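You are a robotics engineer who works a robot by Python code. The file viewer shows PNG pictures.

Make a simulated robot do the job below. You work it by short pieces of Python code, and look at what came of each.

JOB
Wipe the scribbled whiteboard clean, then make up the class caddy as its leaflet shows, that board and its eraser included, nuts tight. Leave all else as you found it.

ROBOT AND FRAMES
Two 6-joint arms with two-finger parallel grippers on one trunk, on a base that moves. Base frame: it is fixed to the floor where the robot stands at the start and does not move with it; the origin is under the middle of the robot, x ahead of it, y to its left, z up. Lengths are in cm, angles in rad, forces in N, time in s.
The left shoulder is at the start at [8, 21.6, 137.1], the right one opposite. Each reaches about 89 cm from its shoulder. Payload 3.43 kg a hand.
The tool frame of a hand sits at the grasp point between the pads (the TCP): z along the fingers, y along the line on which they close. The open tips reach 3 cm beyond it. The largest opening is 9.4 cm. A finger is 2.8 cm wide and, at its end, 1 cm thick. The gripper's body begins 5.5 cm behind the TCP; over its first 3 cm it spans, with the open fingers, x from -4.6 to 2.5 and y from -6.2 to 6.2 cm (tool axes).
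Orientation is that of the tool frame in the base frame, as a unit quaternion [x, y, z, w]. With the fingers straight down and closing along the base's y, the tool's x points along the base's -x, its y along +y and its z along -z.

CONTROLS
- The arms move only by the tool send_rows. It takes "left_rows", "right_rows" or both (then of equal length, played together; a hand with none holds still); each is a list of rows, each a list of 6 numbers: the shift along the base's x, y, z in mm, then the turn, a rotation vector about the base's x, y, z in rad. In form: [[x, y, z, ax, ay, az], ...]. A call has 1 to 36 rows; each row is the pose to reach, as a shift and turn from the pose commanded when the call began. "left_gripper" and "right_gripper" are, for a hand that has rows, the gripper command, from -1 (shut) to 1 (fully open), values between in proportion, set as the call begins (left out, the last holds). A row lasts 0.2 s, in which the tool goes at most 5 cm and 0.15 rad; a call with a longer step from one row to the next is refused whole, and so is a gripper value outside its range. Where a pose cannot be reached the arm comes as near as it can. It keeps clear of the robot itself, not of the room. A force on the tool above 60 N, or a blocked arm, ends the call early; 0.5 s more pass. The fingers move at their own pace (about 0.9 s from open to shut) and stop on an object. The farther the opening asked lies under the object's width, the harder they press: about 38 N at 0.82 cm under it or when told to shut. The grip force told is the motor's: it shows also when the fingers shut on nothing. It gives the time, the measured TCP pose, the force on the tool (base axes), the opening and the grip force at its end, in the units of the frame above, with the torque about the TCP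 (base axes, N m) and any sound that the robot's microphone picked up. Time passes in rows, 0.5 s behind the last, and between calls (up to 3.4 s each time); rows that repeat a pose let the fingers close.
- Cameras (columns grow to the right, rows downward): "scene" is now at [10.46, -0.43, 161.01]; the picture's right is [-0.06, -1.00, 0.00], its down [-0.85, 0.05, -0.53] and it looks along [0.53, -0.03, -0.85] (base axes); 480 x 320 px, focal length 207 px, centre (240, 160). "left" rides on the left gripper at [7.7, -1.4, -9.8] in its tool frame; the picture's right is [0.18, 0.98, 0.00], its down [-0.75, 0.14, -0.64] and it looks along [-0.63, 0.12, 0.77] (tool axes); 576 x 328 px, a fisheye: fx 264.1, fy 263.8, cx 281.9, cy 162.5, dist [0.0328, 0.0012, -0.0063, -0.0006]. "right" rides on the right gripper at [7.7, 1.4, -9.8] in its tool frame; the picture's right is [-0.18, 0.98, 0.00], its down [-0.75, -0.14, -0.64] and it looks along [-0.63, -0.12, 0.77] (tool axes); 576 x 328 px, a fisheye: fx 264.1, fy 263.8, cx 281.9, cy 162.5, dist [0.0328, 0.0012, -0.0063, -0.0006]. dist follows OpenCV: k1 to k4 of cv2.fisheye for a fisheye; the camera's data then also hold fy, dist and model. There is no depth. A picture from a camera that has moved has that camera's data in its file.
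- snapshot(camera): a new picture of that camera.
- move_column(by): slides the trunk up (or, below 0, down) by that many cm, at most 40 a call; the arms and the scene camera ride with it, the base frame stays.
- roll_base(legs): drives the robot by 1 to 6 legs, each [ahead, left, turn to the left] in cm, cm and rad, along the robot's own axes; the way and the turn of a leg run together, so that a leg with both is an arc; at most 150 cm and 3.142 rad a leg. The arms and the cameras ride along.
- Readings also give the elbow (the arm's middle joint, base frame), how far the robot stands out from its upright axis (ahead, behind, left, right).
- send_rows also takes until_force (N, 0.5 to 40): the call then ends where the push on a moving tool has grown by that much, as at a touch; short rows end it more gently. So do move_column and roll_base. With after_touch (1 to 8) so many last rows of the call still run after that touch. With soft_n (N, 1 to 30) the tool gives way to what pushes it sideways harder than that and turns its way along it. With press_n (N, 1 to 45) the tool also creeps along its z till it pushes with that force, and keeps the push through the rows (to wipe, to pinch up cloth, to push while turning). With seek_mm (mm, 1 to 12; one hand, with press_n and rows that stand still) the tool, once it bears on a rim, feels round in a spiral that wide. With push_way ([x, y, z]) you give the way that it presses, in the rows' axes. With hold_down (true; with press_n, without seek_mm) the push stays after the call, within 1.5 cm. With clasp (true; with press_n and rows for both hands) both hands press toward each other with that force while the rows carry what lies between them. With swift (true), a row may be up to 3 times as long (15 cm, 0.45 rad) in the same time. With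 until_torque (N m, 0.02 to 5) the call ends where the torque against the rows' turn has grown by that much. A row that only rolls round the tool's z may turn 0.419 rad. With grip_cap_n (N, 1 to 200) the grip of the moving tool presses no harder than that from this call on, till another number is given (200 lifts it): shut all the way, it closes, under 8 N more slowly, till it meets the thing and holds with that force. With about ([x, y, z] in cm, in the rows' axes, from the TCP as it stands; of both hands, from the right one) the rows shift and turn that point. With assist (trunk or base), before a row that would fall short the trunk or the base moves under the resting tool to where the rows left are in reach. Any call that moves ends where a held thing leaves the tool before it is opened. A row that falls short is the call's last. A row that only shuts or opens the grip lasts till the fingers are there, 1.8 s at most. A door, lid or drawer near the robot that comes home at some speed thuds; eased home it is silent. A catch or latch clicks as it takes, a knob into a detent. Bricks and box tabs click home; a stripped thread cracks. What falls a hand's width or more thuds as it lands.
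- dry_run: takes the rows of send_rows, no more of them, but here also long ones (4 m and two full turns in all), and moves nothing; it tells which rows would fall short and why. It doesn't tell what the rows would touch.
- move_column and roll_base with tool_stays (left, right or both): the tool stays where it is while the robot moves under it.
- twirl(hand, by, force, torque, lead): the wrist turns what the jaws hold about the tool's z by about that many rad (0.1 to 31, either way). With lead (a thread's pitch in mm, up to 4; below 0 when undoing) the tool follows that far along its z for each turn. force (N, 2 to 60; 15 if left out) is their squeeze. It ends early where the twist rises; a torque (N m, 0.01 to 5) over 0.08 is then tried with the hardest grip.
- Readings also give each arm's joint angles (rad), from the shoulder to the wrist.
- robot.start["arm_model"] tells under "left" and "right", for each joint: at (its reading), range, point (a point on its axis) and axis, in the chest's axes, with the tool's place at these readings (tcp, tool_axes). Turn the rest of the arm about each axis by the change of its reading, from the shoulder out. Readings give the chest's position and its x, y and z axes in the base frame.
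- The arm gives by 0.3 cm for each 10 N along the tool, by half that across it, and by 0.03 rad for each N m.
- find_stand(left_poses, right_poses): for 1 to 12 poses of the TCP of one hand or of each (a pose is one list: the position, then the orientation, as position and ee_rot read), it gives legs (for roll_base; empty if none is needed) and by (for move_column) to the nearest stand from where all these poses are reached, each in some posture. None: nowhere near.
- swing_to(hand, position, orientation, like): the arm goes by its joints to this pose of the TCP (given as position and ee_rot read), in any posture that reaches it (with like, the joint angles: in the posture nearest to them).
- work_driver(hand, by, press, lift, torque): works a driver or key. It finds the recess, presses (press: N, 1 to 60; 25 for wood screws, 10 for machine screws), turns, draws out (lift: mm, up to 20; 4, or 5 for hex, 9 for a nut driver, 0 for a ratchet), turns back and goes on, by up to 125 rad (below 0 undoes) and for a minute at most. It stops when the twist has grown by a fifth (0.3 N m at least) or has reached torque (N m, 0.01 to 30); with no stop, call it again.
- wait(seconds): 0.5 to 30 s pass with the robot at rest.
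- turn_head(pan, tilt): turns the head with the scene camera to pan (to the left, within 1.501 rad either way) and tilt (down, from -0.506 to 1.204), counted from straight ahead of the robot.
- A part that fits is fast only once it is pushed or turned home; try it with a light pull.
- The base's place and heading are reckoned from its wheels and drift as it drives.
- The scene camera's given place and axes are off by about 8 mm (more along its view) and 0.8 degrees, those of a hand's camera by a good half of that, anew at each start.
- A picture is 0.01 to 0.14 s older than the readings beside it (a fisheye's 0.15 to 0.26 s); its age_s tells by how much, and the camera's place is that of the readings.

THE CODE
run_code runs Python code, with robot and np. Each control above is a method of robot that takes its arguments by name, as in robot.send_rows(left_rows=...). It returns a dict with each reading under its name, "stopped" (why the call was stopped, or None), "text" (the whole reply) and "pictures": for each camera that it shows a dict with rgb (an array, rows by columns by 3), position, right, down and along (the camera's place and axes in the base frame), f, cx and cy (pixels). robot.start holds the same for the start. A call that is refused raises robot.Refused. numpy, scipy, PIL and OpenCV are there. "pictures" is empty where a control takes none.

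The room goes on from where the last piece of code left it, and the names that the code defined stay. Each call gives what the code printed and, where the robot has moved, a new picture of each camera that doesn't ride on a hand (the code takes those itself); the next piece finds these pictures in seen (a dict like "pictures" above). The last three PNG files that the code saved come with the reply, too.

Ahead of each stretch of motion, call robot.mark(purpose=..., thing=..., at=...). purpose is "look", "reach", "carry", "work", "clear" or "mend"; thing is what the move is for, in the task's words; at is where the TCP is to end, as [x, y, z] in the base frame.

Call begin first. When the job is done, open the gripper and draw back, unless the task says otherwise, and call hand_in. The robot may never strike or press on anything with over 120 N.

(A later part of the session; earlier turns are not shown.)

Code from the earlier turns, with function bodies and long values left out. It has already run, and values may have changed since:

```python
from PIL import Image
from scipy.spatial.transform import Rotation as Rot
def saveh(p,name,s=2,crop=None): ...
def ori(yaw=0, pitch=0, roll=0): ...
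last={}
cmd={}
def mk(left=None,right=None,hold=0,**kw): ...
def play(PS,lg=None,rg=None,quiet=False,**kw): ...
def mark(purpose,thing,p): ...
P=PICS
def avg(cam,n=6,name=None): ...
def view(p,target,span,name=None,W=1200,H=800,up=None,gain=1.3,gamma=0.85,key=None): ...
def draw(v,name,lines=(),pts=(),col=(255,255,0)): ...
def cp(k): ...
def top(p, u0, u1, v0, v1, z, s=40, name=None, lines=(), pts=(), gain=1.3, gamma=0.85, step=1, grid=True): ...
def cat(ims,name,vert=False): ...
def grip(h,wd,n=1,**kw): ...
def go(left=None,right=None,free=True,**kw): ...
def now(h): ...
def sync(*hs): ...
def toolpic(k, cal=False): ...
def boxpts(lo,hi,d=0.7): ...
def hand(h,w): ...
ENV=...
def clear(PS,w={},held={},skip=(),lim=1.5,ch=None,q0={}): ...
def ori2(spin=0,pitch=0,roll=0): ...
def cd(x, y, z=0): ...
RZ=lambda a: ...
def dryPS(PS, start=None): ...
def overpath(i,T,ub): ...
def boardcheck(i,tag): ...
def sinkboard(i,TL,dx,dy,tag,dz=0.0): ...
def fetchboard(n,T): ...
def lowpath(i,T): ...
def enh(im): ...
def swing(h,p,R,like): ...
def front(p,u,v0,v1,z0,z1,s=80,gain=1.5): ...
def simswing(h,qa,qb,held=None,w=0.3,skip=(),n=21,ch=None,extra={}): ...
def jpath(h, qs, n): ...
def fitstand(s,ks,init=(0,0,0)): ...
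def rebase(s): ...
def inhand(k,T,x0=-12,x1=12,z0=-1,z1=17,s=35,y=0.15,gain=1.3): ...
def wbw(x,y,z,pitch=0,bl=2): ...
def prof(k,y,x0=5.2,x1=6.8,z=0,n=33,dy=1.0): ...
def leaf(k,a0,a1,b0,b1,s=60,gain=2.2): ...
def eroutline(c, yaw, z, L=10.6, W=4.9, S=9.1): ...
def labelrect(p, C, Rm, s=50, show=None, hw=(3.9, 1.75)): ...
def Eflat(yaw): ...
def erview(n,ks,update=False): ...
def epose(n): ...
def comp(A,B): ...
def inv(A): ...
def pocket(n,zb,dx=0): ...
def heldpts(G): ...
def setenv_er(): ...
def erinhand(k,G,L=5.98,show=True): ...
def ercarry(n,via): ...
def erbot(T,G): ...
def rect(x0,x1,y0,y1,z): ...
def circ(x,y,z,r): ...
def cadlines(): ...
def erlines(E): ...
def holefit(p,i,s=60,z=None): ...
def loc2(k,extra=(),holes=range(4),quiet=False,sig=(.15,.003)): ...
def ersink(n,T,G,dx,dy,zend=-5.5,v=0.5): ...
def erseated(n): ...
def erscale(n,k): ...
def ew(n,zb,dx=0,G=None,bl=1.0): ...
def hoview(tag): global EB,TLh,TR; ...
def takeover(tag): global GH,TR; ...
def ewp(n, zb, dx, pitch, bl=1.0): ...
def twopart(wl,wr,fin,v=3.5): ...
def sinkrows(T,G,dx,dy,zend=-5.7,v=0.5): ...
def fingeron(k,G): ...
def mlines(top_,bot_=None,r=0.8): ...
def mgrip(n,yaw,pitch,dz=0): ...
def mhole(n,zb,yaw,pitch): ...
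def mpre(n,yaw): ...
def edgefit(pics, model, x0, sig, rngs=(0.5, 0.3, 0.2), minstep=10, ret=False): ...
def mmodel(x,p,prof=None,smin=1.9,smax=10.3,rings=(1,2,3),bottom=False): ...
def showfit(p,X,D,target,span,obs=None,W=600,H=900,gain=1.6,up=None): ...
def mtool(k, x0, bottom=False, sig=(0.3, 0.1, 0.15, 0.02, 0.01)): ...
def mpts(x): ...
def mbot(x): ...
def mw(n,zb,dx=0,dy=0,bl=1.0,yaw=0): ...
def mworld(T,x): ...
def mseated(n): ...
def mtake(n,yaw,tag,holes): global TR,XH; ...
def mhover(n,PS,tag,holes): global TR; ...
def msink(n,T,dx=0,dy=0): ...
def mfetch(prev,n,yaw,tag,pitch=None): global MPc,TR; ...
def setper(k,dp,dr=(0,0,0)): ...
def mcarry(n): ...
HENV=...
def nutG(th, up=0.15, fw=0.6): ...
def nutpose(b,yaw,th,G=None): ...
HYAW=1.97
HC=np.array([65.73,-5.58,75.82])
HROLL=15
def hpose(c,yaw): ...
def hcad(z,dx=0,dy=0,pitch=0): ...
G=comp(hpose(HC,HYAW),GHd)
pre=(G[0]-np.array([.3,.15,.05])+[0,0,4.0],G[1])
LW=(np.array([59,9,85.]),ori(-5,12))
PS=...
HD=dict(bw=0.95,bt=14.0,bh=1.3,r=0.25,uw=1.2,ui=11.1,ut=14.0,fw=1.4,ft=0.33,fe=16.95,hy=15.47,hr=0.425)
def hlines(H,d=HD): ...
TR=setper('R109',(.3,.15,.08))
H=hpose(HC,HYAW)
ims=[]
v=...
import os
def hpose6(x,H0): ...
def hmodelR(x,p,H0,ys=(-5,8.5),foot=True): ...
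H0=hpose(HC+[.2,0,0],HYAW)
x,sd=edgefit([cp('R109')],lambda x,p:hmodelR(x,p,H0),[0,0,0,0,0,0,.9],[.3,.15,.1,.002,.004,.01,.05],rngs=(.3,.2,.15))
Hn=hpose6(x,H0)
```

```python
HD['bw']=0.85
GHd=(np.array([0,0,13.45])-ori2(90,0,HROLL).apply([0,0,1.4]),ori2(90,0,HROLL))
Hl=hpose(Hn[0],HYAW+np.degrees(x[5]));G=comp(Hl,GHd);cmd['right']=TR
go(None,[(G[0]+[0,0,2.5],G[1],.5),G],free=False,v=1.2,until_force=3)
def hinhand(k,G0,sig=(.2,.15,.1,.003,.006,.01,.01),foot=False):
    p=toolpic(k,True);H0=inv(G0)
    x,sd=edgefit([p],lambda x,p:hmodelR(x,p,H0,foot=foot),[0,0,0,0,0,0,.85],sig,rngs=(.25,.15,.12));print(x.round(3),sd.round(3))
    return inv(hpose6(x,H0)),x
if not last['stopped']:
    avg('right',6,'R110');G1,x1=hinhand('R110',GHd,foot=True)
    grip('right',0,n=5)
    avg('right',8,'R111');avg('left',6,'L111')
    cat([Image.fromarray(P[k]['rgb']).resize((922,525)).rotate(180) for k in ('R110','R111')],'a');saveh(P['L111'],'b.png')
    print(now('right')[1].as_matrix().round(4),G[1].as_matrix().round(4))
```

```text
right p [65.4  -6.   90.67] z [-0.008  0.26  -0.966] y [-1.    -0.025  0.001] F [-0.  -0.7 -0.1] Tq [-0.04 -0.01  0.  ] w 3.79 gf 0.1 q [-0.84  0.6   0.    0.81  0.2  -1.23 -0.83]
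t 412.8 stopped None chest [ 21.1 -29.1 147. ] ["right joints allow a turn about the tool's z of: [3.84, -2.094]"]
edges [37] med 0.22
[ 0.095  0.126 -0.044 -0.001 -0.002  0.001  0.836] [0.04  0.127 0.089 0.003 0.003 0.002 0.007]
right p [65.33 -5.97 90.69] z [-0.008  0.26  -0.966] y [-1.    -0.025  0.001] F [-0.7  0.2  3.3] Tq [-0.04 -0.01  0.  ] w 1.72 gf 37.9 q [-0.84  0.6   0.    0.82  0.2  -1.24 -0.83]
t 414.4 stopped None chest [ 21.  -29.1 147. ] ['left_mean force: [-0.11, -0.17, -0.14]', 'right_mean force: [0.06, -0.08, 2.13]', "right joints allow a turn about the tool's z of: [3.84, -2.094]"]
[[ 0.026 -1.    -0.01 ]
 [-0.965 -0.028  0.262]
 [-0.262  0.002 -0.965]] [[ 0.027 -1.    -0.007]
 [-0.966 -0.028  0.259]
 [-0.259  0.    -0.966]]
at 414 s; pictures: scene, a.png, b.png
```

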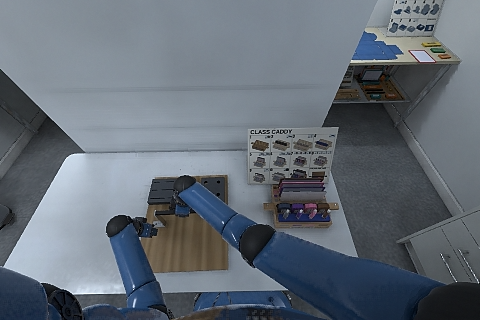

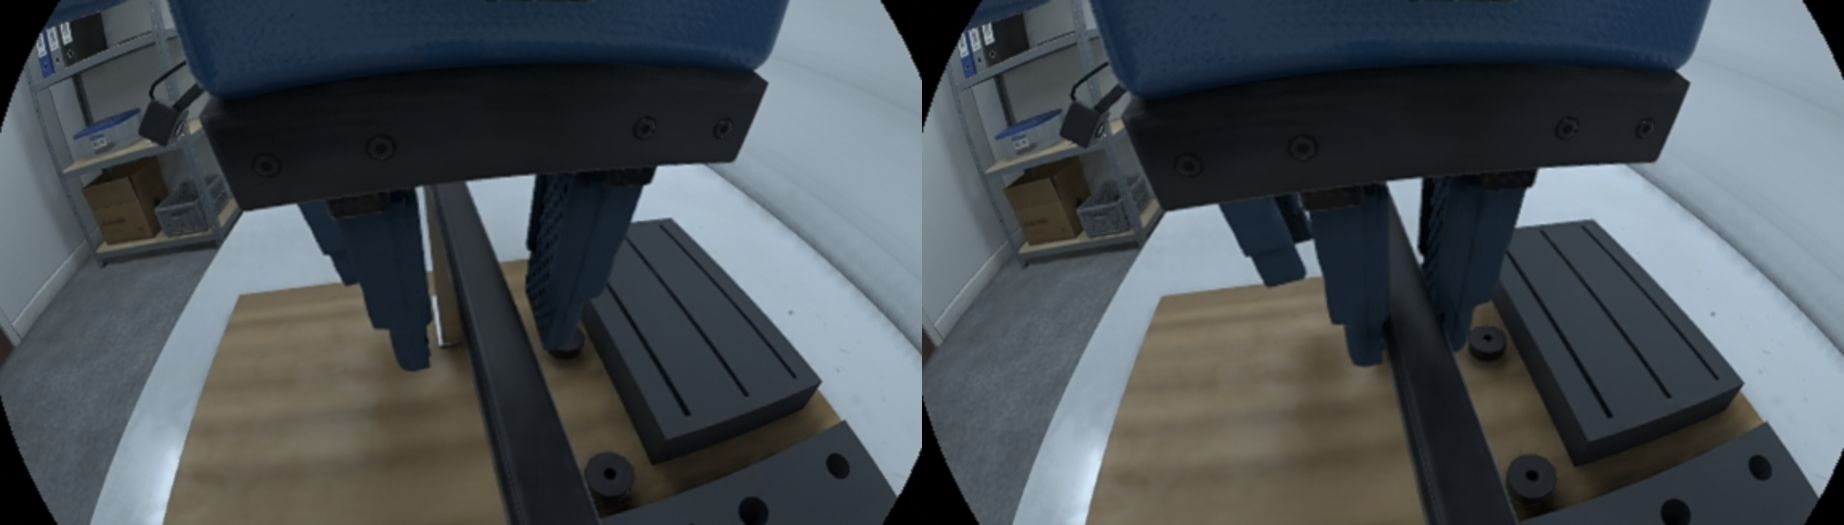

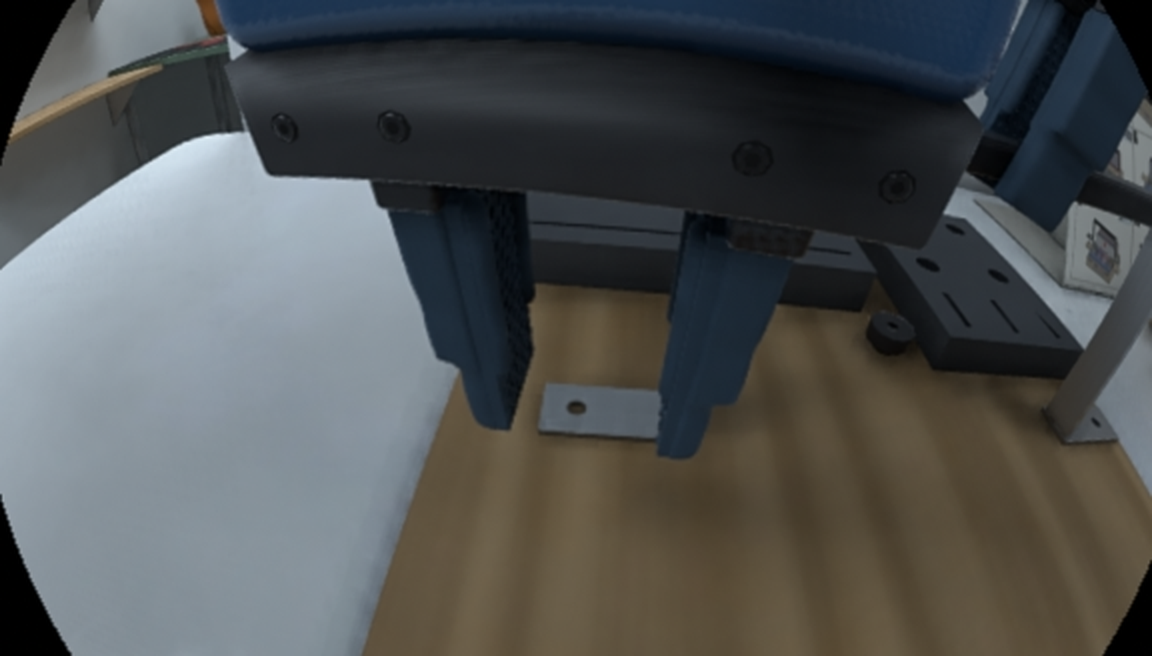

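```python
NUT={1:np.array([73.1,3.8,75.82]),2:np.array([72.3,-6.95,75.82])}
ims=[Image.fromarray(view(cp(k),NUT[i]+[0,0,.7],4.5,W=460,H=400,gain=3.0,gamma=.7,up=np.array([0,0,1.]))['rgb']) for k,i in [('L91',2),('L91',1),('L89',2),('L89',1)]]
cat(ims,'a')
ims=[Image.fromarray(view(cp(k),NUT[i]+[0,0,.7],4.5,W=460,H=400,gain=3.0,gamma=.7,up=np.array([0,0,1.]))['rgb']) for k,i in [('R79',2),('L79',1),('R92',2),('L109',2)]]
cat(ims,'b')
ims=[Image.fromarray(view(cp(k),cd(3.38,15.45*s,.9),3.5,W=460,H=460,gain=1.5,up=np.array([0,0,1.]))['rgb']) for k,s in [('R77',1),('R73',1),('R103',1),('R95',-1)]]
cat(ims,'c')
```

```text
at 414 s; pictures: a.png, b.png, c.png
```

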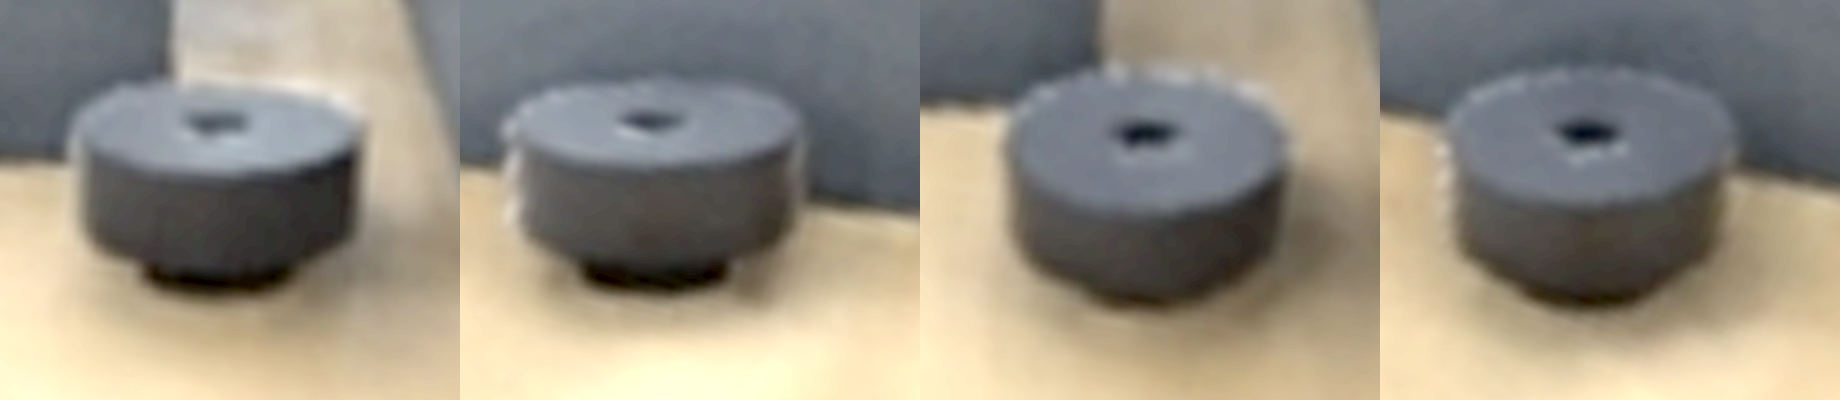

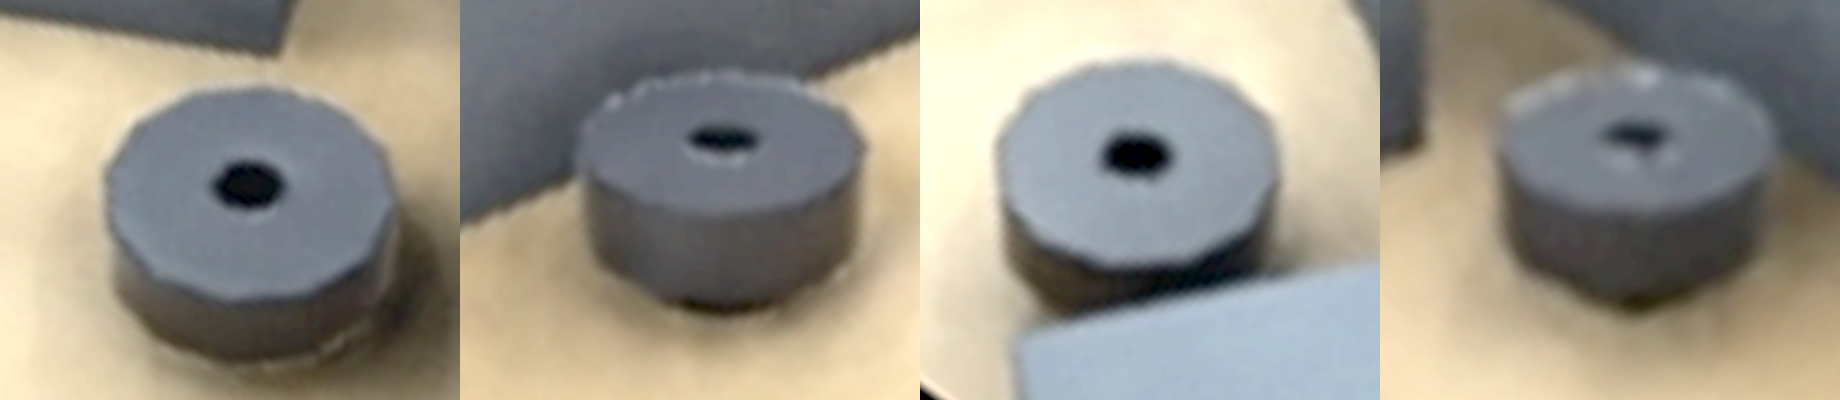

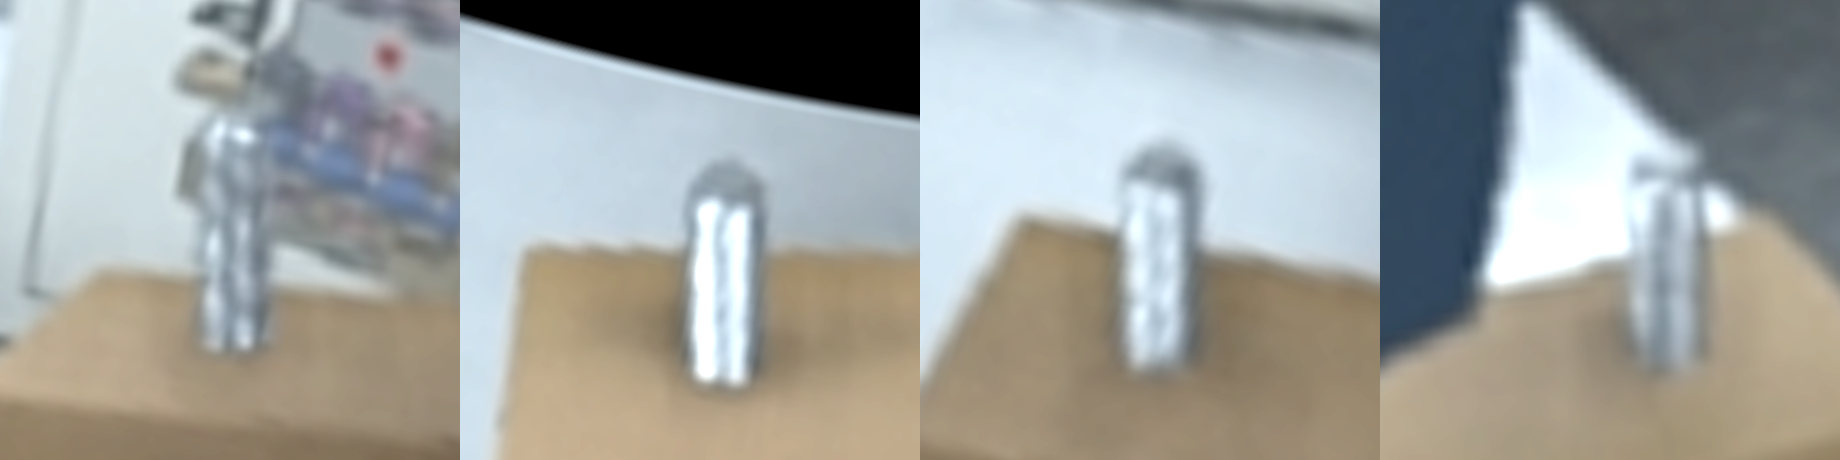

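```python
ND=dict(R=1.38,H=1.5,h=0.5,r=0.32)
def nmodel(x,p,d=None,sides=True,arc=(0,360),lower=True):
    # x: bottom centre (3), tilt (2), phase of a flat
    d=d or ND;Q=Rot.from_rotvec([x[3],x[4],0]);X=[];D=[];v=Q.inv().apply(p['position']-x[:3]);av=np.arctan2(v[1],v[0]);ap=d['R']*np.cos(np.pi/12)
    a0=nmodel.av if hasattr(nmodel,'av') and nmodel.av is not None else av
    for i in range(12):
        a=x[5]+i*np.pi/6;n=np.array([np.cos(a),np.sin(a),0]);t=np.array([-n[1],n[0],0])
        for s in (-.2,0,.2):
            X.append(n*ap+t*s+[0,0,d['H']]);D.append(n)
            if lower: X.append(n*ap+t*s+[0,0,d['h'] if np.cos(a-av)>0.3 else d['H']]);D.append(np.array([0,0,1.]) if np.cos(a-av)>0.3 else n)
    for a in np.linspace(0,2*np.pi,12,endpoint=False): n=np.array([np.cos(a),np.sin(a),0]);X.append(n*d['r']+[0,0,d['H']]);D.append(n*.6)
    return x[:3]+Q.apply(X),Q.apply(D)
def nfit(pics,b,sig=(.3,.3,.03),dims=False):
    best=None
    for ph in (0,np.pi/12):
        if dims: x,sd=edgefit(pics,lambda x,p:nmodel(x,p,dict(R=x[6],H=x[7],h=x[8],r=x[9])),np.r_[b,0,0,ph,1.38,1.5,.5,.32],np.r_[sig,.002,.002,.2,.1,.2,.2,.05],rngs=(.4,.3,.2,.15),minstep=4)
        else: x,sd=edgefit(pics,nmodel,np.r_[b,0,0,ph],np.r_[sig,.002,.002,.2],rngs=(.4,.3,.2,.15),minstep=4)
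        print(x.round(3),'phase',(np.degrees(x[5])%30).round(1))
    return x
x2=nfit([cp(k) for k in ('R92','R91','R96','L89','L91')],NUT[2]+[-.2,0,0],dims=True)
x1=nfit([cp(k) for k in ('R92','R91','R96','L89','L91')],NUT[1]+[-.2,0,0],dims=True)
cat([showfit(cp(k),*nmodel(x,cp(k),dict(R=x[6],H=x[7],h=x[8],r=x[9])),x[:3]+[0,0,.8],4.5,W=450,H=420,gain=3,up=np.array([0,0,1.])) for k,x in (('R92',x2),('L89',x2),('R92',x1),('L89',x1))],'a')
```

```text
edges [83, 83, 67, 72, 59] med 0.5
[72.143 -6.875 75.816 -0.001  0.     0.022  1.422  1.301  0.507  0.304] phase 1.2
edges [82, 83, 66, 80, 60] med 0.55
[72.13  -6.899 75.817 -0.001 -0.     0.396  1.417  1.342  0.524  0.297] phase 22.7
edges [81, 77, 77, 53, 53] med 0.57
[72.874  4.042 75.809 -0.001  0.     0.045  1.425  1.219  0.27   0.266] phase 2.6
edges [83, 76, 78, 54, 49] med 0.62
[72.848  3.893 75.812 -0.001  0.     0.259  1.426  1.299  0.36   0.262] phase 14.8
at 414 s; pictures: a.png
```

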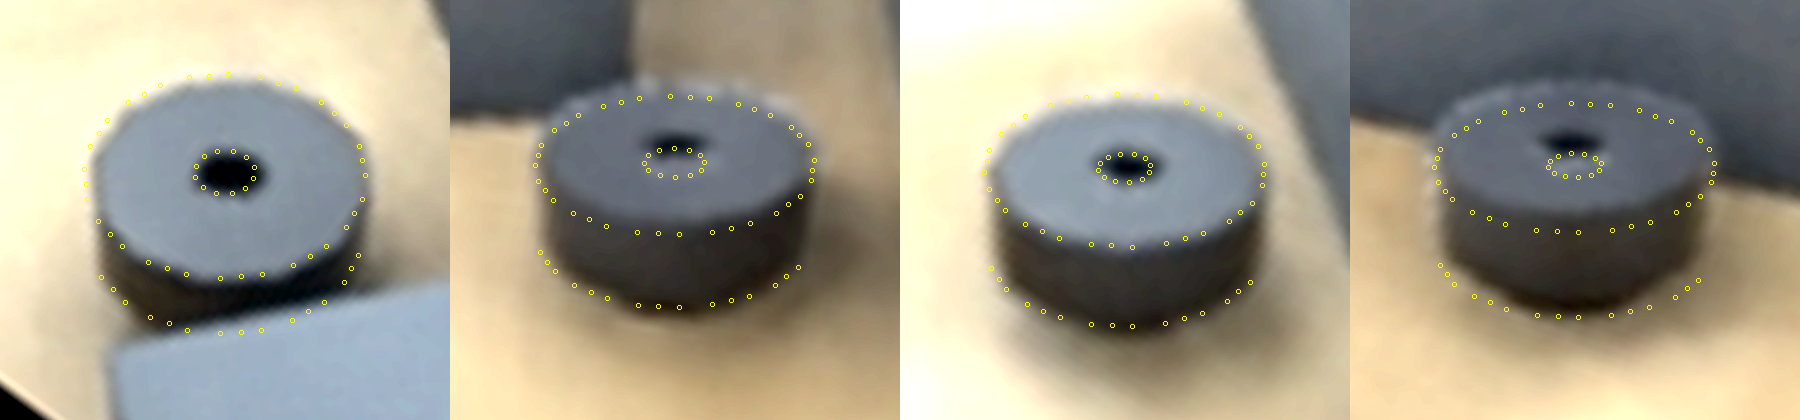

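```python
ND=dict(R=1.40,H=1.58,h=0.55,r=0.33);NUT={1:np.array([72.85,3.82,75.82]),2:np.array([72.15,-7.0,75.82])};TH=30
GHh=(GHd[0]+[0,-0.13,0.03],GHd[1])
HP=np.r_[boxpts((-.85,-11.1,12.8),(.85,11.1,14.1)),np.concatenate([np.r_[boxpts((-1.2,11.1,0),(1.2,11.4,14.1)),boxpts((-1.4,11.15,0),(1.4,16.95,.33),.5)]*[1,s,1] for s in (1,-1)])]
def hheld(): I=inv(GHh);return I[0]+I[1].apply(HP)
KHd=np.array([.3,.17,0.])
def hw(z,dx=0,dy=0,bl=1): T=comp(hcad(z,dx,dy),GHh);return (T[0]-KHd,T[1],bl)
for k in ('hbar','hupL','hupR'): HENV['old'+k]=ENV.pop(k)
print(ENV['brack'][0].round(1),ENV['brack'][1],ENV['mrack'][0].round(1),ENV['mrack'][1])
sync();pr,Rr=cmd['right'];pl,Rl=cmd['left']
wr=[(pr+[0,0,5],Rr,2),(np.array([61,-22,98.5]),hw(0)[1],5),hw(3.2,-11.5,3,2.5),hw(3.0,-10,0,1.5),hw(2.9,-4.9,0,.3),hw(2.4,-4.9,0)]
PS=mk(None,wr,v=3.2,w=.1);n=len(PS['right'])
N1=nutpose(NUT[1],-10,TH);preN=(N1[0]+[-1.5,.25,3.2],N1[1])
PS['left']=[cmd['left']]*9+mk([(np.array([66,7,85.]),ori(-8,22),3),preN],None,n=n-9)['left']
clear(PS,held={'right':hheld()},lim=2.0);dryPS(PS);clear({'left':[N1]},w={'left':3.8},lim=2)
```

```text
[82.1  4.5 76.9] [ 6.5  11.25  1.85] [ 79.6 -15.7  76.8] [9.2  6.   1.75]
22 rows; near: {('right', 'held', 'table'): (1.86, 0), ('right', 'held', 'tray'): (1.21, 0), 'hands': (1.84, 3), ('right', 'held', 'cblock'): (0.85, 21), ('right', 'held', 'cmbrown'): (1.91, 20), ('right', 'held', 'cmgrey'): (1.61, 20), ('right', 'held', 'geraser'): (0.72, 21), ('right', 'held', 'brown'): (0.8, 21)} | IK trouble: [('right', 17, 0.0, 0.01, 5), ('right', 18, 0.0, -0.01, 5), ('right', 19, 0.0, -0.0, 5), ('right', 20, 0.0, 0.02, 5)] | q end {'right': [0.29, 0.1, 0.0, 1.81, 0.27, -1.97, -1.77], 'left': [0.45, -0.01, 0.0, 1.36, 0.36, -0.94, -0.75]}
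dry: every row is in reach
1 rows; near: {('left', 'fing', 'table'): (0.82, 0), ('left', 'fing', 'tray'): (0.17, 0), ('left', 'fing', 'brack'): (0.54, 0), 'hands': (3.65, 0)} | IK trouble: [] | q end {'left': [0.42, 0.07, 0.0, 1.16, 0.38, -0.81, -0.78]}
at 414 s; pictures: scene
```

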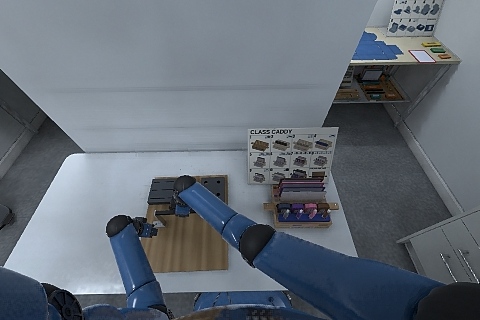

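```python
def hwp(z,dx,dy,pitch,bl): T=comp(hcad(z,dx,dy,pitch),GHh);return (T[0]-KHd,T[1],bl)
wr=[(pr+[0,0,4.5],Rr,2),(np.array([65,-13,96.]),Rr,4),hwp(1.5,-12.5,31,4,4),hwp(2.8,-11,3,8,2.5),hwp(2.9,-9.5,0,7,1.5),hw(2.8,-4.9,0,.3),hw(2.3,-4.9,0)]
PS=mk(None,wr,v=3.2,w=.1);n=len(PS['right'])
PS['left']=[cmd['left']]*9+mk([(np.array([66,7,85.]),ori(-8,22),3),preN],None,n=n-9)['left']
clear(PS,held={'right':hheld()},lim=2.5);ok=dryPS(PS)
```

```text
23 rows; near: {('right', 'held', 'table'): (1.84, 0), ('right', 'held', 'tray'): (1.19, 0), 'hands': (2.01, 1), ('right', 'held', 'cblock'): (0.75, 22), ('right', 'held', 'cmbrown'): (1.91, 20), ('right', 'held', 'cmgrey'): (1.61, 21), ('right', 'held', 'geraser'): (0.72, 22), ('right', 'held', 'brown'): (0.8, 22), ('right', 'held', 'caddy'): (2.3, 22), ('right', 'held', 'earL'): (2.31, 22), ('right', 'held', 'earR'): (2.45, 22)} | IK trouble: [] | q end {'right': [0.29, 0.1, 0.0, 1.81, 0.27, -1.97, -1.77], 'left': [0.45, -0.01, 0.0, 1.36, 0.36, -0.94, -0.75]}
dry: every row is in reach
at 414 s; pictures: scene
```

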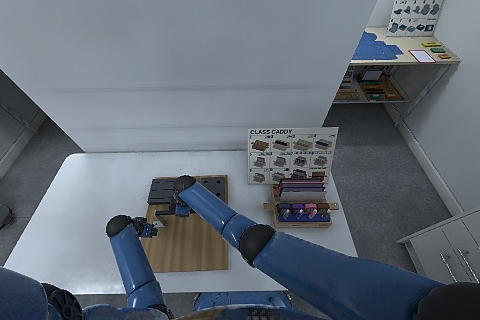

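```python
wr[-2:]=[hw(2.8,-5.3,0,.3),hw(2.3,-5.3,0)]
PS=mk(None,wr,v=3.2,w=.1);n=len(PS['right'])
PS['left']=[cmd['left']]*9+mk([(np.array([66,7,85.]),ori(-8,22),3),preN],None,n=n-9)['left']
mark('carry','handle',hw(0)[0]);play(PS)
avg('right',6,'R112');avg('left',8,'L112');avg('scene',6,'S112')
cat([Image.fromarray(P[k]['rgb']).resize((922,525)).rotate(180) for k in ('L112','R112')],'a')
TLn=setper('L112',(.15,.08,-.05))
def nfit(pics,b,sig=(.3,.3,.03),tilt=.002,ph0=None):
    out=[]
    for ph in ((0,np.pi/12) if ph0 is None else (ph0,)):
        x,sd,obs=edgefit(pics,nmodel,np.r_[b,0,0,ph],np.r_[sig,tilt,tilt,.2],rngs=(.4,.3,.2,.15),minstep=3,ret=True);print(x.round(3),sd.round(3),'phase',(np.degrees(x[5])%30).round(1));out.append(x)
    return out
xs=nfit([cp('L112')],NUT[1])
cat([showfit(cp('L112'),*nmodel(x,cp('L112')),x[:3]+[0,0,.8],4.5,W=800,H=700,gain=3,up=np.array([0,0,1.])) for x in xs],'b')
```

```text
right p [ 64.46 -57.76  98.14] z [ 0.009  0.26  -0.966] y [-0.999  0.032 -0.   ] F [ 0.1  0.1 -0.9] Tq [-0.01  0.    0.  ] w 1.72 gf 37.5 q [ 0.3   0.08  0.    1.82  0.27 -1.97 -1.77]
left p [70.51  4.36 82.53] z [ 0.492 -0.085 -0.866] y [0.172 0.985 0.002] F [-0.4 -0.4 -0.4] Tq [-0.02  0.02  0.  ] w 3.76 gf 0.1 q [ 0.45 -0.    0.    1.36  0.35 -0.94 -0.74]
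t 419.2 stopped None chest [ 21.  -29.1 147. ] ["left joints allow a turn about the tool's z of: [2.269, -3.665]", "right joints allow a turn about the tool's z of: [4.712, -1.222]"]
edges [82] med 0.32
[72.522  3.502 75.839  0.    -0.     0.046] [0.034 0.008 0.025 0.002 0.002 0.012] phase 2.7
edges [82] med 0.34
[72.515  3.49  75.838  0.     0.     0.225] [0.034 0.008 0.025 0.002 0.002 0.012] phase 12.9
at 419 s; pictures: scene, a.png, b.png
```

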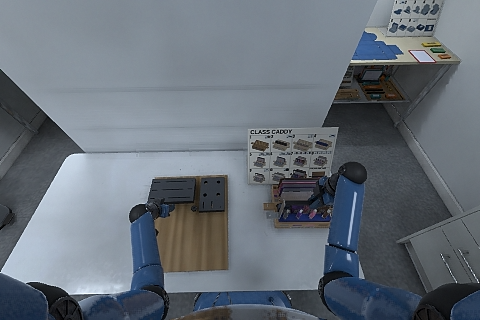

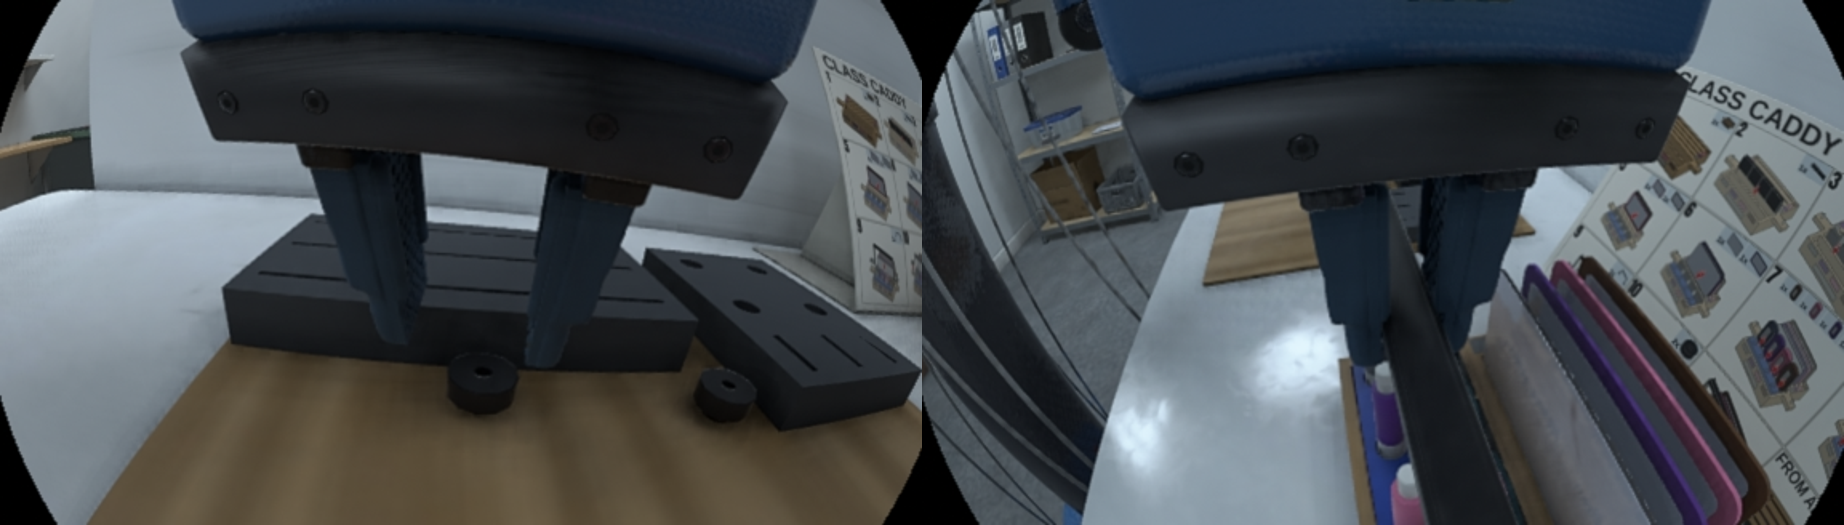

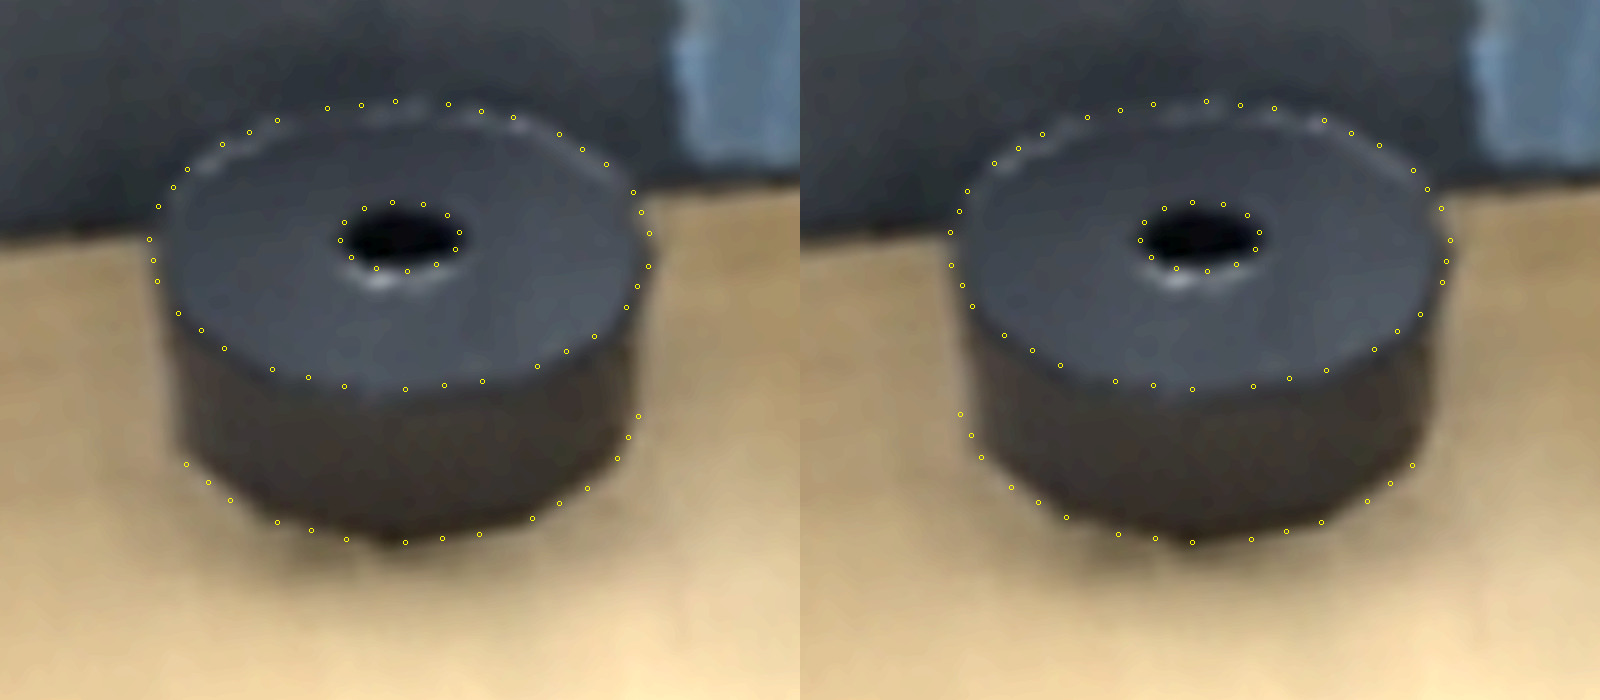

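```python
TLn=loc2('L112')
xs=nfit([cp('L112')],NUT[1]+[-.1,-.1,0],sig=(.3,.3,.08),ph0=np.pi/12);x=xs[0]
def nutG(th,up=0.25,fw=0.55):
    R=ori(0,th);return np.array([-fw,0,up])-R.apply([1.35,0,3.0]),R
N1=nutpose(x[:3],-14,TH);print(N1[0],TLn[0])
```

```text
L112 pts 23 + 0 med 0.2 near res [] dpos [ 0.3   0.14 -0.01] drot [0.    0.001 0.007]
edges [80] med 0.31
[72.64   3.65  75.892  0.     0.     0.235] [0.051 0.01  0.039 0.002 0.002 0.011] phase 13.4
[71.785  3.863 79.415] [70.734  4.521 82.37 ]
at 419 s; pictures: none, as the robot has not moved
```

```python
N1=nutpose(x[:3],-16.5,TH);cmd['left']=TLn
mark('reach','first nut',N1[0])
go([(N1[0]+[-.2,0,1.6],N1[1],.5),N1],None,free=False,v=0.8,until_force=3)
def ninhand(k,h,x0=None,sig=(.3,.2,.2),tilt=.004,ph=0.0):
    # nut in the level tool frame (yaw 0)
    p=toolpic(k,True);Q=ori(0,TH).as_matrix();q=dict(p);q.update(position=Q@p['position'],right=Q@p['right'],down=Q@p['down'],along=Q@p['along'])
    b=-nutG(TH)[0] if x0 is None else x0[:3]
    def mod(x,p):
        X,D=nmodel(x,p);m=np.abs(X[:,1]-x[1])<1.15;m|=X[:,0]<x[0]-0.3;return X,D*np.where(m,1,1e-9)[:,None]
    x,sd=edgefit([q],mod,np.r_[b,0,0,ph],np.r_[sig,tilt,tilt,.1],rngs=(.35,.25,.15),minstep=2.5);print('nut in hand',x.round(3),sd.round(3),'plan',(-nutG(TH)[0]).round(2))
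    return x,showfit(q,*nmodel(x,q),x[:3]+[0,0,.6],5.5,W=900,H=760,gain=3.2,up=np.array([0,0,1.]))
avg('left',8,'L113');xn,I=ninhand('L113','left');I.save('b.png');saveh(P['L113'],'a.png')
```

```text
left p [71.43  3.65 80.53] z [ 0.475 -0.148 -0.868] y [ 0.29   0.957 -0.004] F [-0.8  0.7 -0.1] Tq [ 0.04 -0.    0.03] w 3.76 gf 0.0 q [ 0.45  0.06  0.    1.22  0.43 -0.92 -0.92]
t 421.1 stopped stopped in row 6 (left hand): the force on the tool changed by as much as was asked; the commanded pose now lies on the row's line, as far along as the tool got chest [ 21.1 -29.1 147. ] ["left joints allow a turn about the tool's z of: [2.094, -3.84]", "stopped in row 6 (left hand): the force on the tool changed by as much as was asked; the commanded pose now lies on the row's line, as far along as the tool got"]
edges [28] med 0.63
nut in hand [ 1.246 -0.133 -3.786  0.     0.001  0.305] [0.121 0.02  0.073 0.004 0.004 0.004] plan [ 0.88 -0.   -3.52]
at 421 s; pictures: scene, b.png, a.png
```

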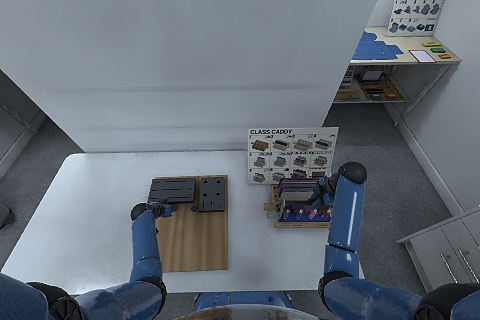

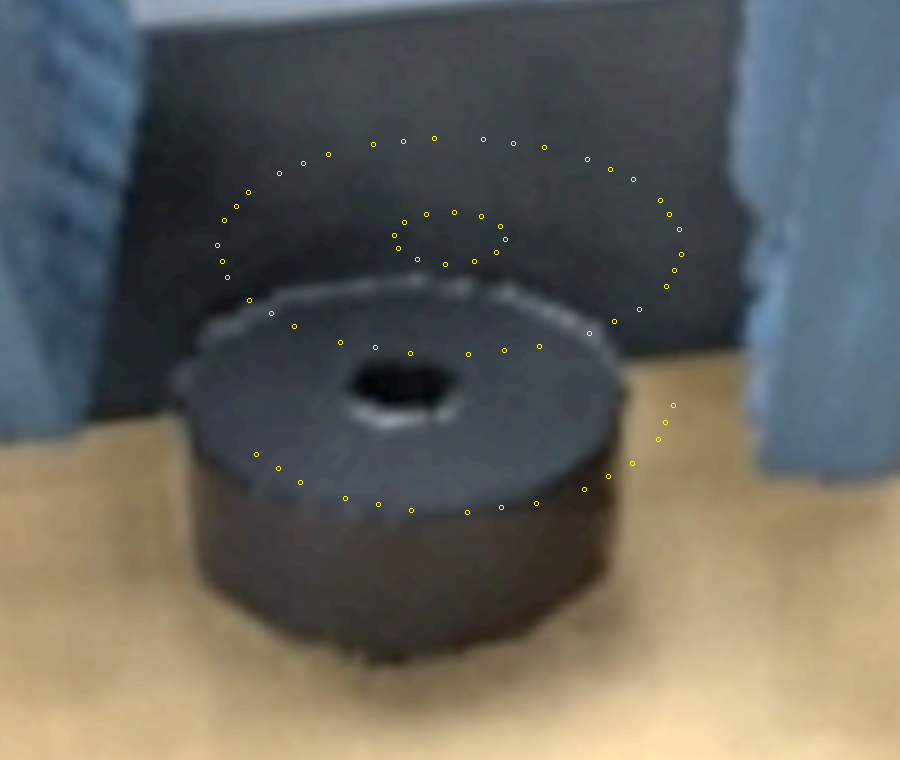

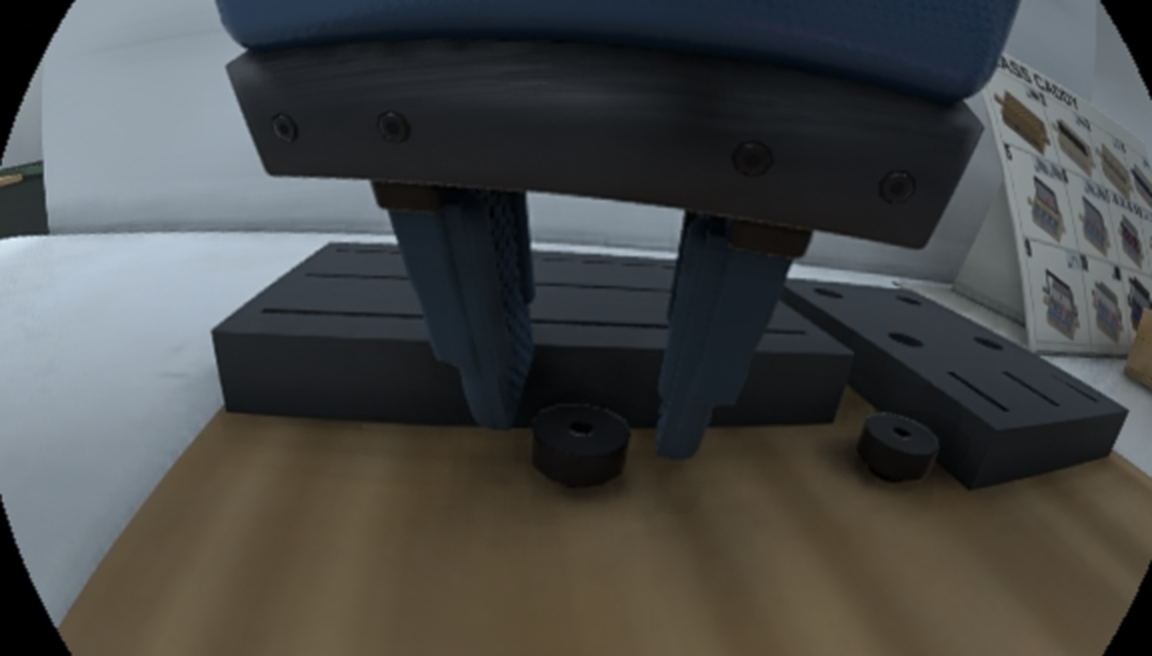

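```python
TLn=loc2('L113');x=nfit([cp('L113')],x[:3],sig=(.3,.3,.08),ph0=np.pi/12)[0]
f=hand('left',3.76)['fing'];X=TLn[0]+TLn[1].apply(f);m=X[:,2]<79.2;print('finger max u low',X[m][X[m][:,0].argmax()].round(2))
cat([top(cp('L113'),70,80,-9,12,75.85,45,gain=2.6),top(cp('L113'),70,80,-9,12,78.6,45,gain=2.6)],'a')
cat([top(cp('R109'),70,80,-9,12,75.85,45,gain=2.2),top(cp('R109'),70,80,-9,12,78.6,45,gain=2.2)],'b')
```

```text
L113 pts 45 + 0 med 0.14 near res [] dpos [ 0.28  0.15 -0.  ] drot [0.    0.    0.004]
edges [84] med 0.28
[72.63   3.708 75.89   0.     0.     0.3  ] [0.045 0.011 0.029 0.002 0.002 0.01 ] phase 17.2
finger max u low [74.99  5.87 78.62]
at 421 s; pictures: a.png, b.png
```

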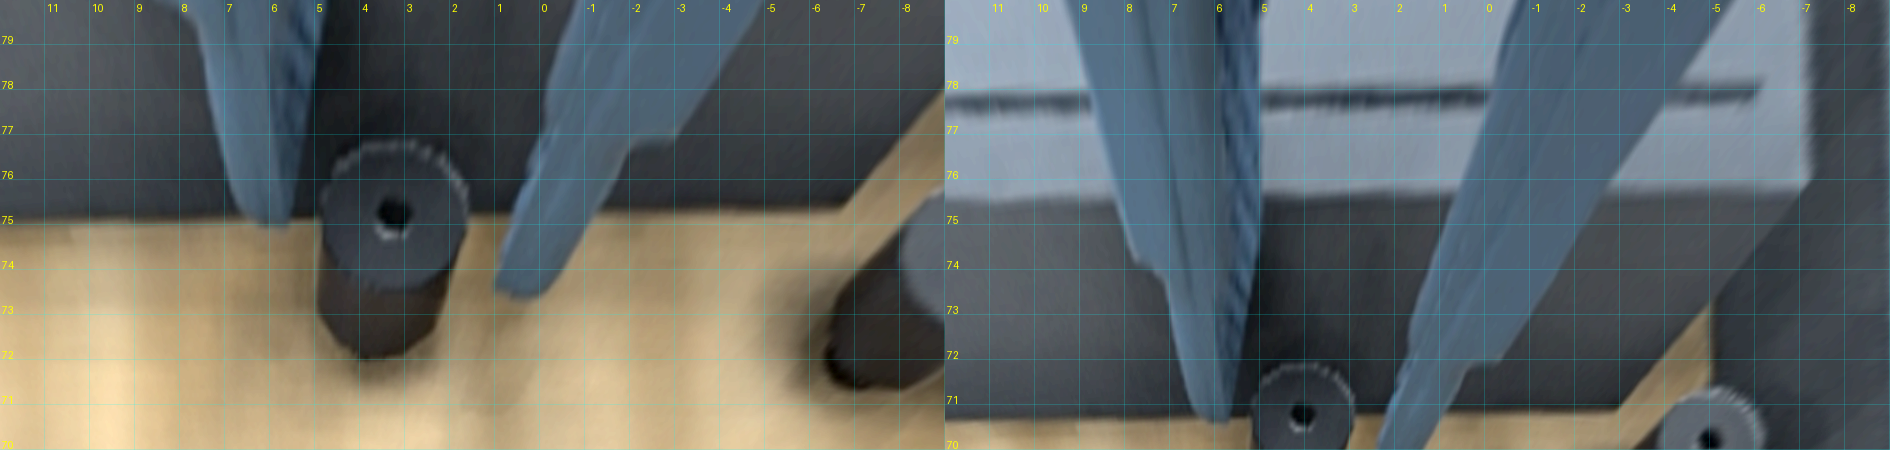

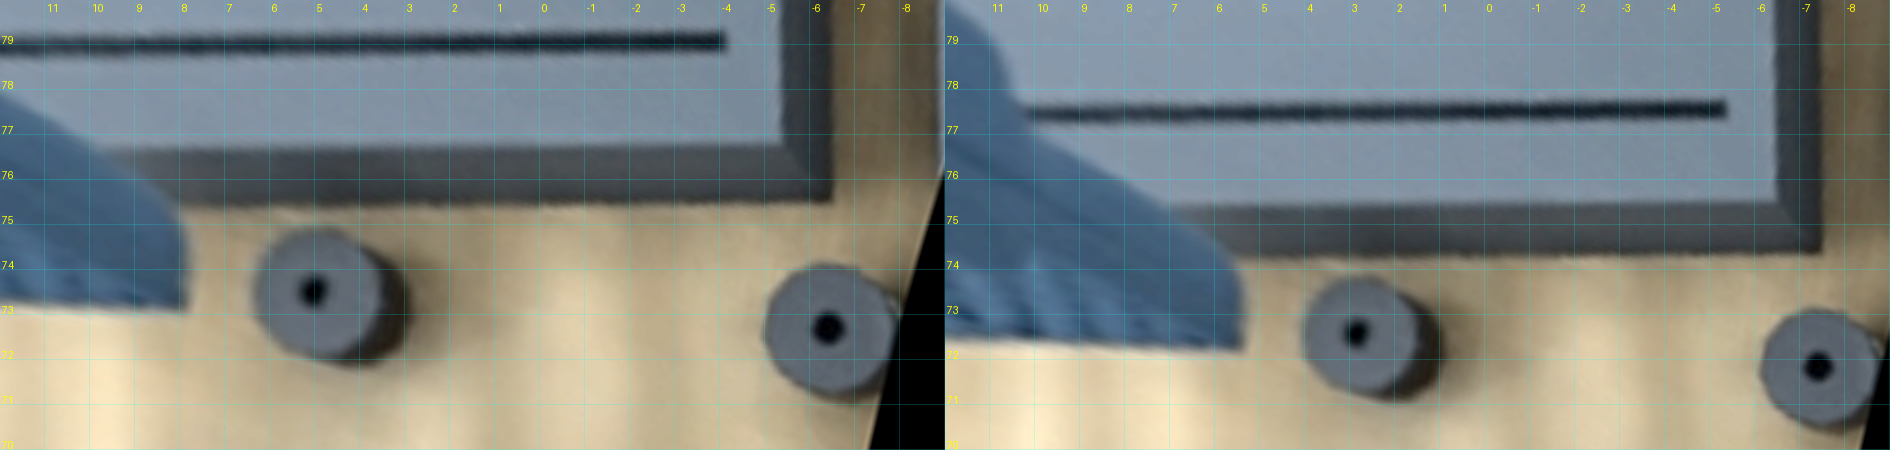

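```python
ENV['brack']=(np.array([81.6,4.5,76.9]),np.array([6.5,11.25,1.9]),RZ(np.radians(1.1)))
N1=nutpose(x[:3],-2,TH);cmd['left']=TLn
mark('reach','first nut',N1[0])
go([(N1[0]+[0,0,1.25],N1[1],.2),N1],None,free=False,v=0.6,w=.08,until_force=3)
avg('left',8,'L114');xn,I=ninhand('L114','left',ph=np.radians(18));I.save('b.png');saveh(P['L114'],'a.png')
```

```text
left p [71.64  3.65 79.33] z [ 0.501 -0.024 -0.865] y [ 0.043  0.999 -0.003] F [ 1.4 -1.  -0.4] Tq [-0.04 -0.03 -0.02] w 3.76 gf 0.1 q [ 0.39  0.04  0.    1.21  0.29 -0.77 -0.57]
t 423.0 stopped None chest [ 21.1 -29.1 147. ] ["left joints allow a turn about the tool's z of: [2.443, -3.491]"]
edges [62] med 0.42
nut in hand [ 0.931 -0.041 -3.674 -0.     0.002  0.285] [0.073 0.011 0.04  0.004 0.004 0.009] plan [ 0.88 -0.   -3.52]
at 423 s; pictures: scene, b.png, a.png
```

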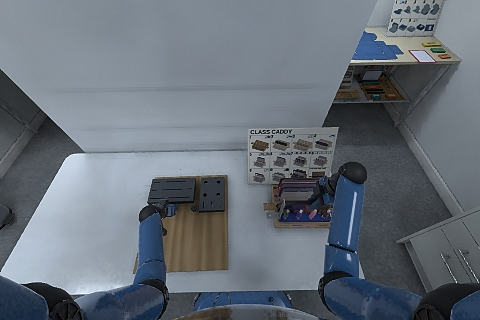

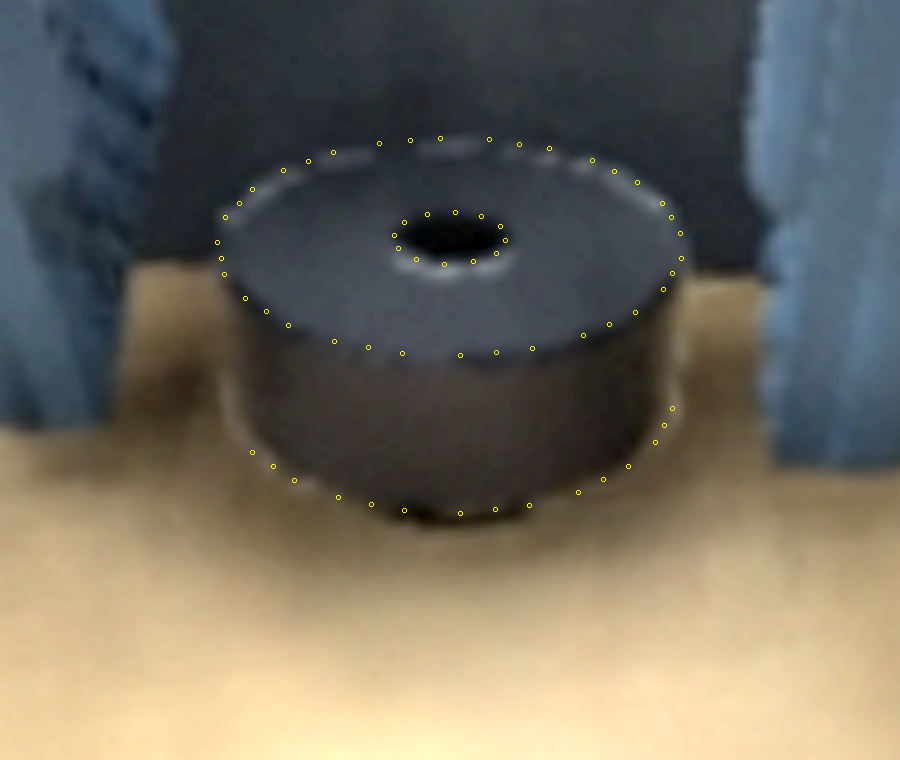

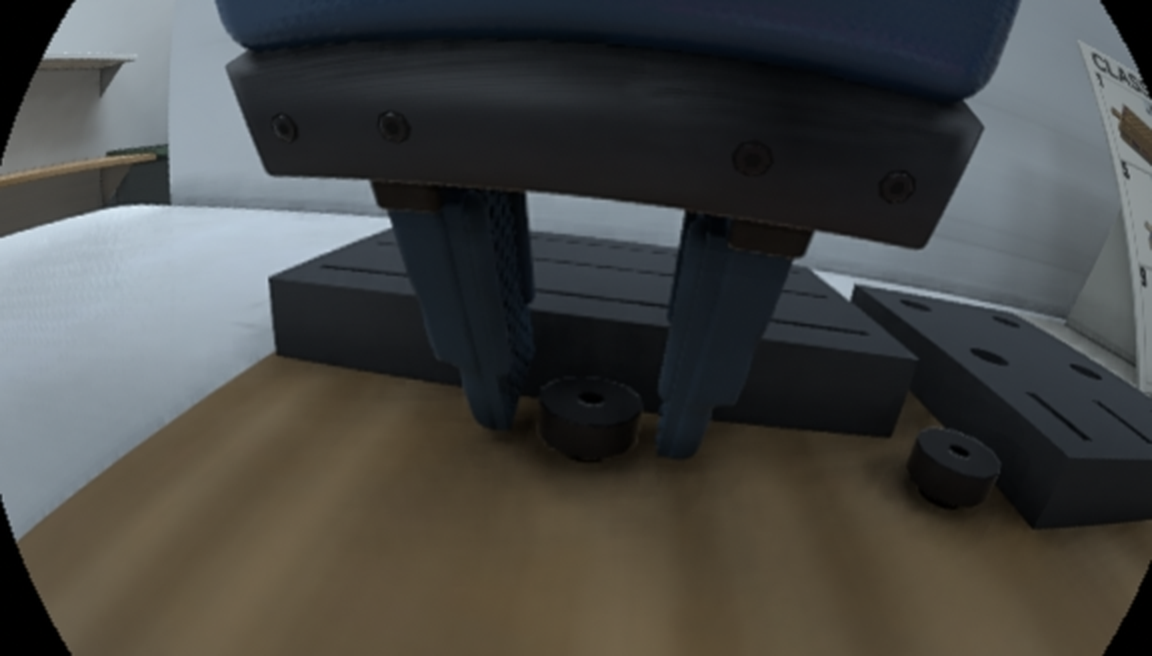

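```python
sync('left');pl,Rl=cmd['left']
play({'left':[(pl+[0,0,-.12],Rl)]*5},lg=0)
avg('left',8,'L115');xn,I=ninhand('L115','left',xn,ph=0.0);I.save('b.png');saveh(P['L115'],'a.png')
```

```text
left p [71.43  3.7  79.24] z [ 0.501 -0.024 -0.865] y [ 0.043  0.999 -0.003] F [0.2 0.7 0.3] Tq [-0.01  0.   -0.02] w 2.69 gf 38.0 q [ 0.39  0.03  0.    1.2   0.3  -0.77 -0.57]
t 424.0 stopped None chest [ 21.1 -29.1 147. ] ['left_mean force: [-0.13, -0.32, -0.03]', 'right_mean force: [0.05, 0.14, -0.72]', "left joints allow a turn about the tool's z of: [2.443, -3.491]"]
edges [64] med 0.38
nut in hand [ 0.993 -0.051 -3.372 -0.002 -0.001  0.147] [0.076 0.012 0.039 0.004 0.004 0.01 ] plan [ 0.88 -0.   -3.52]
at 424 s; pictures: scene, b.png, a.png
```

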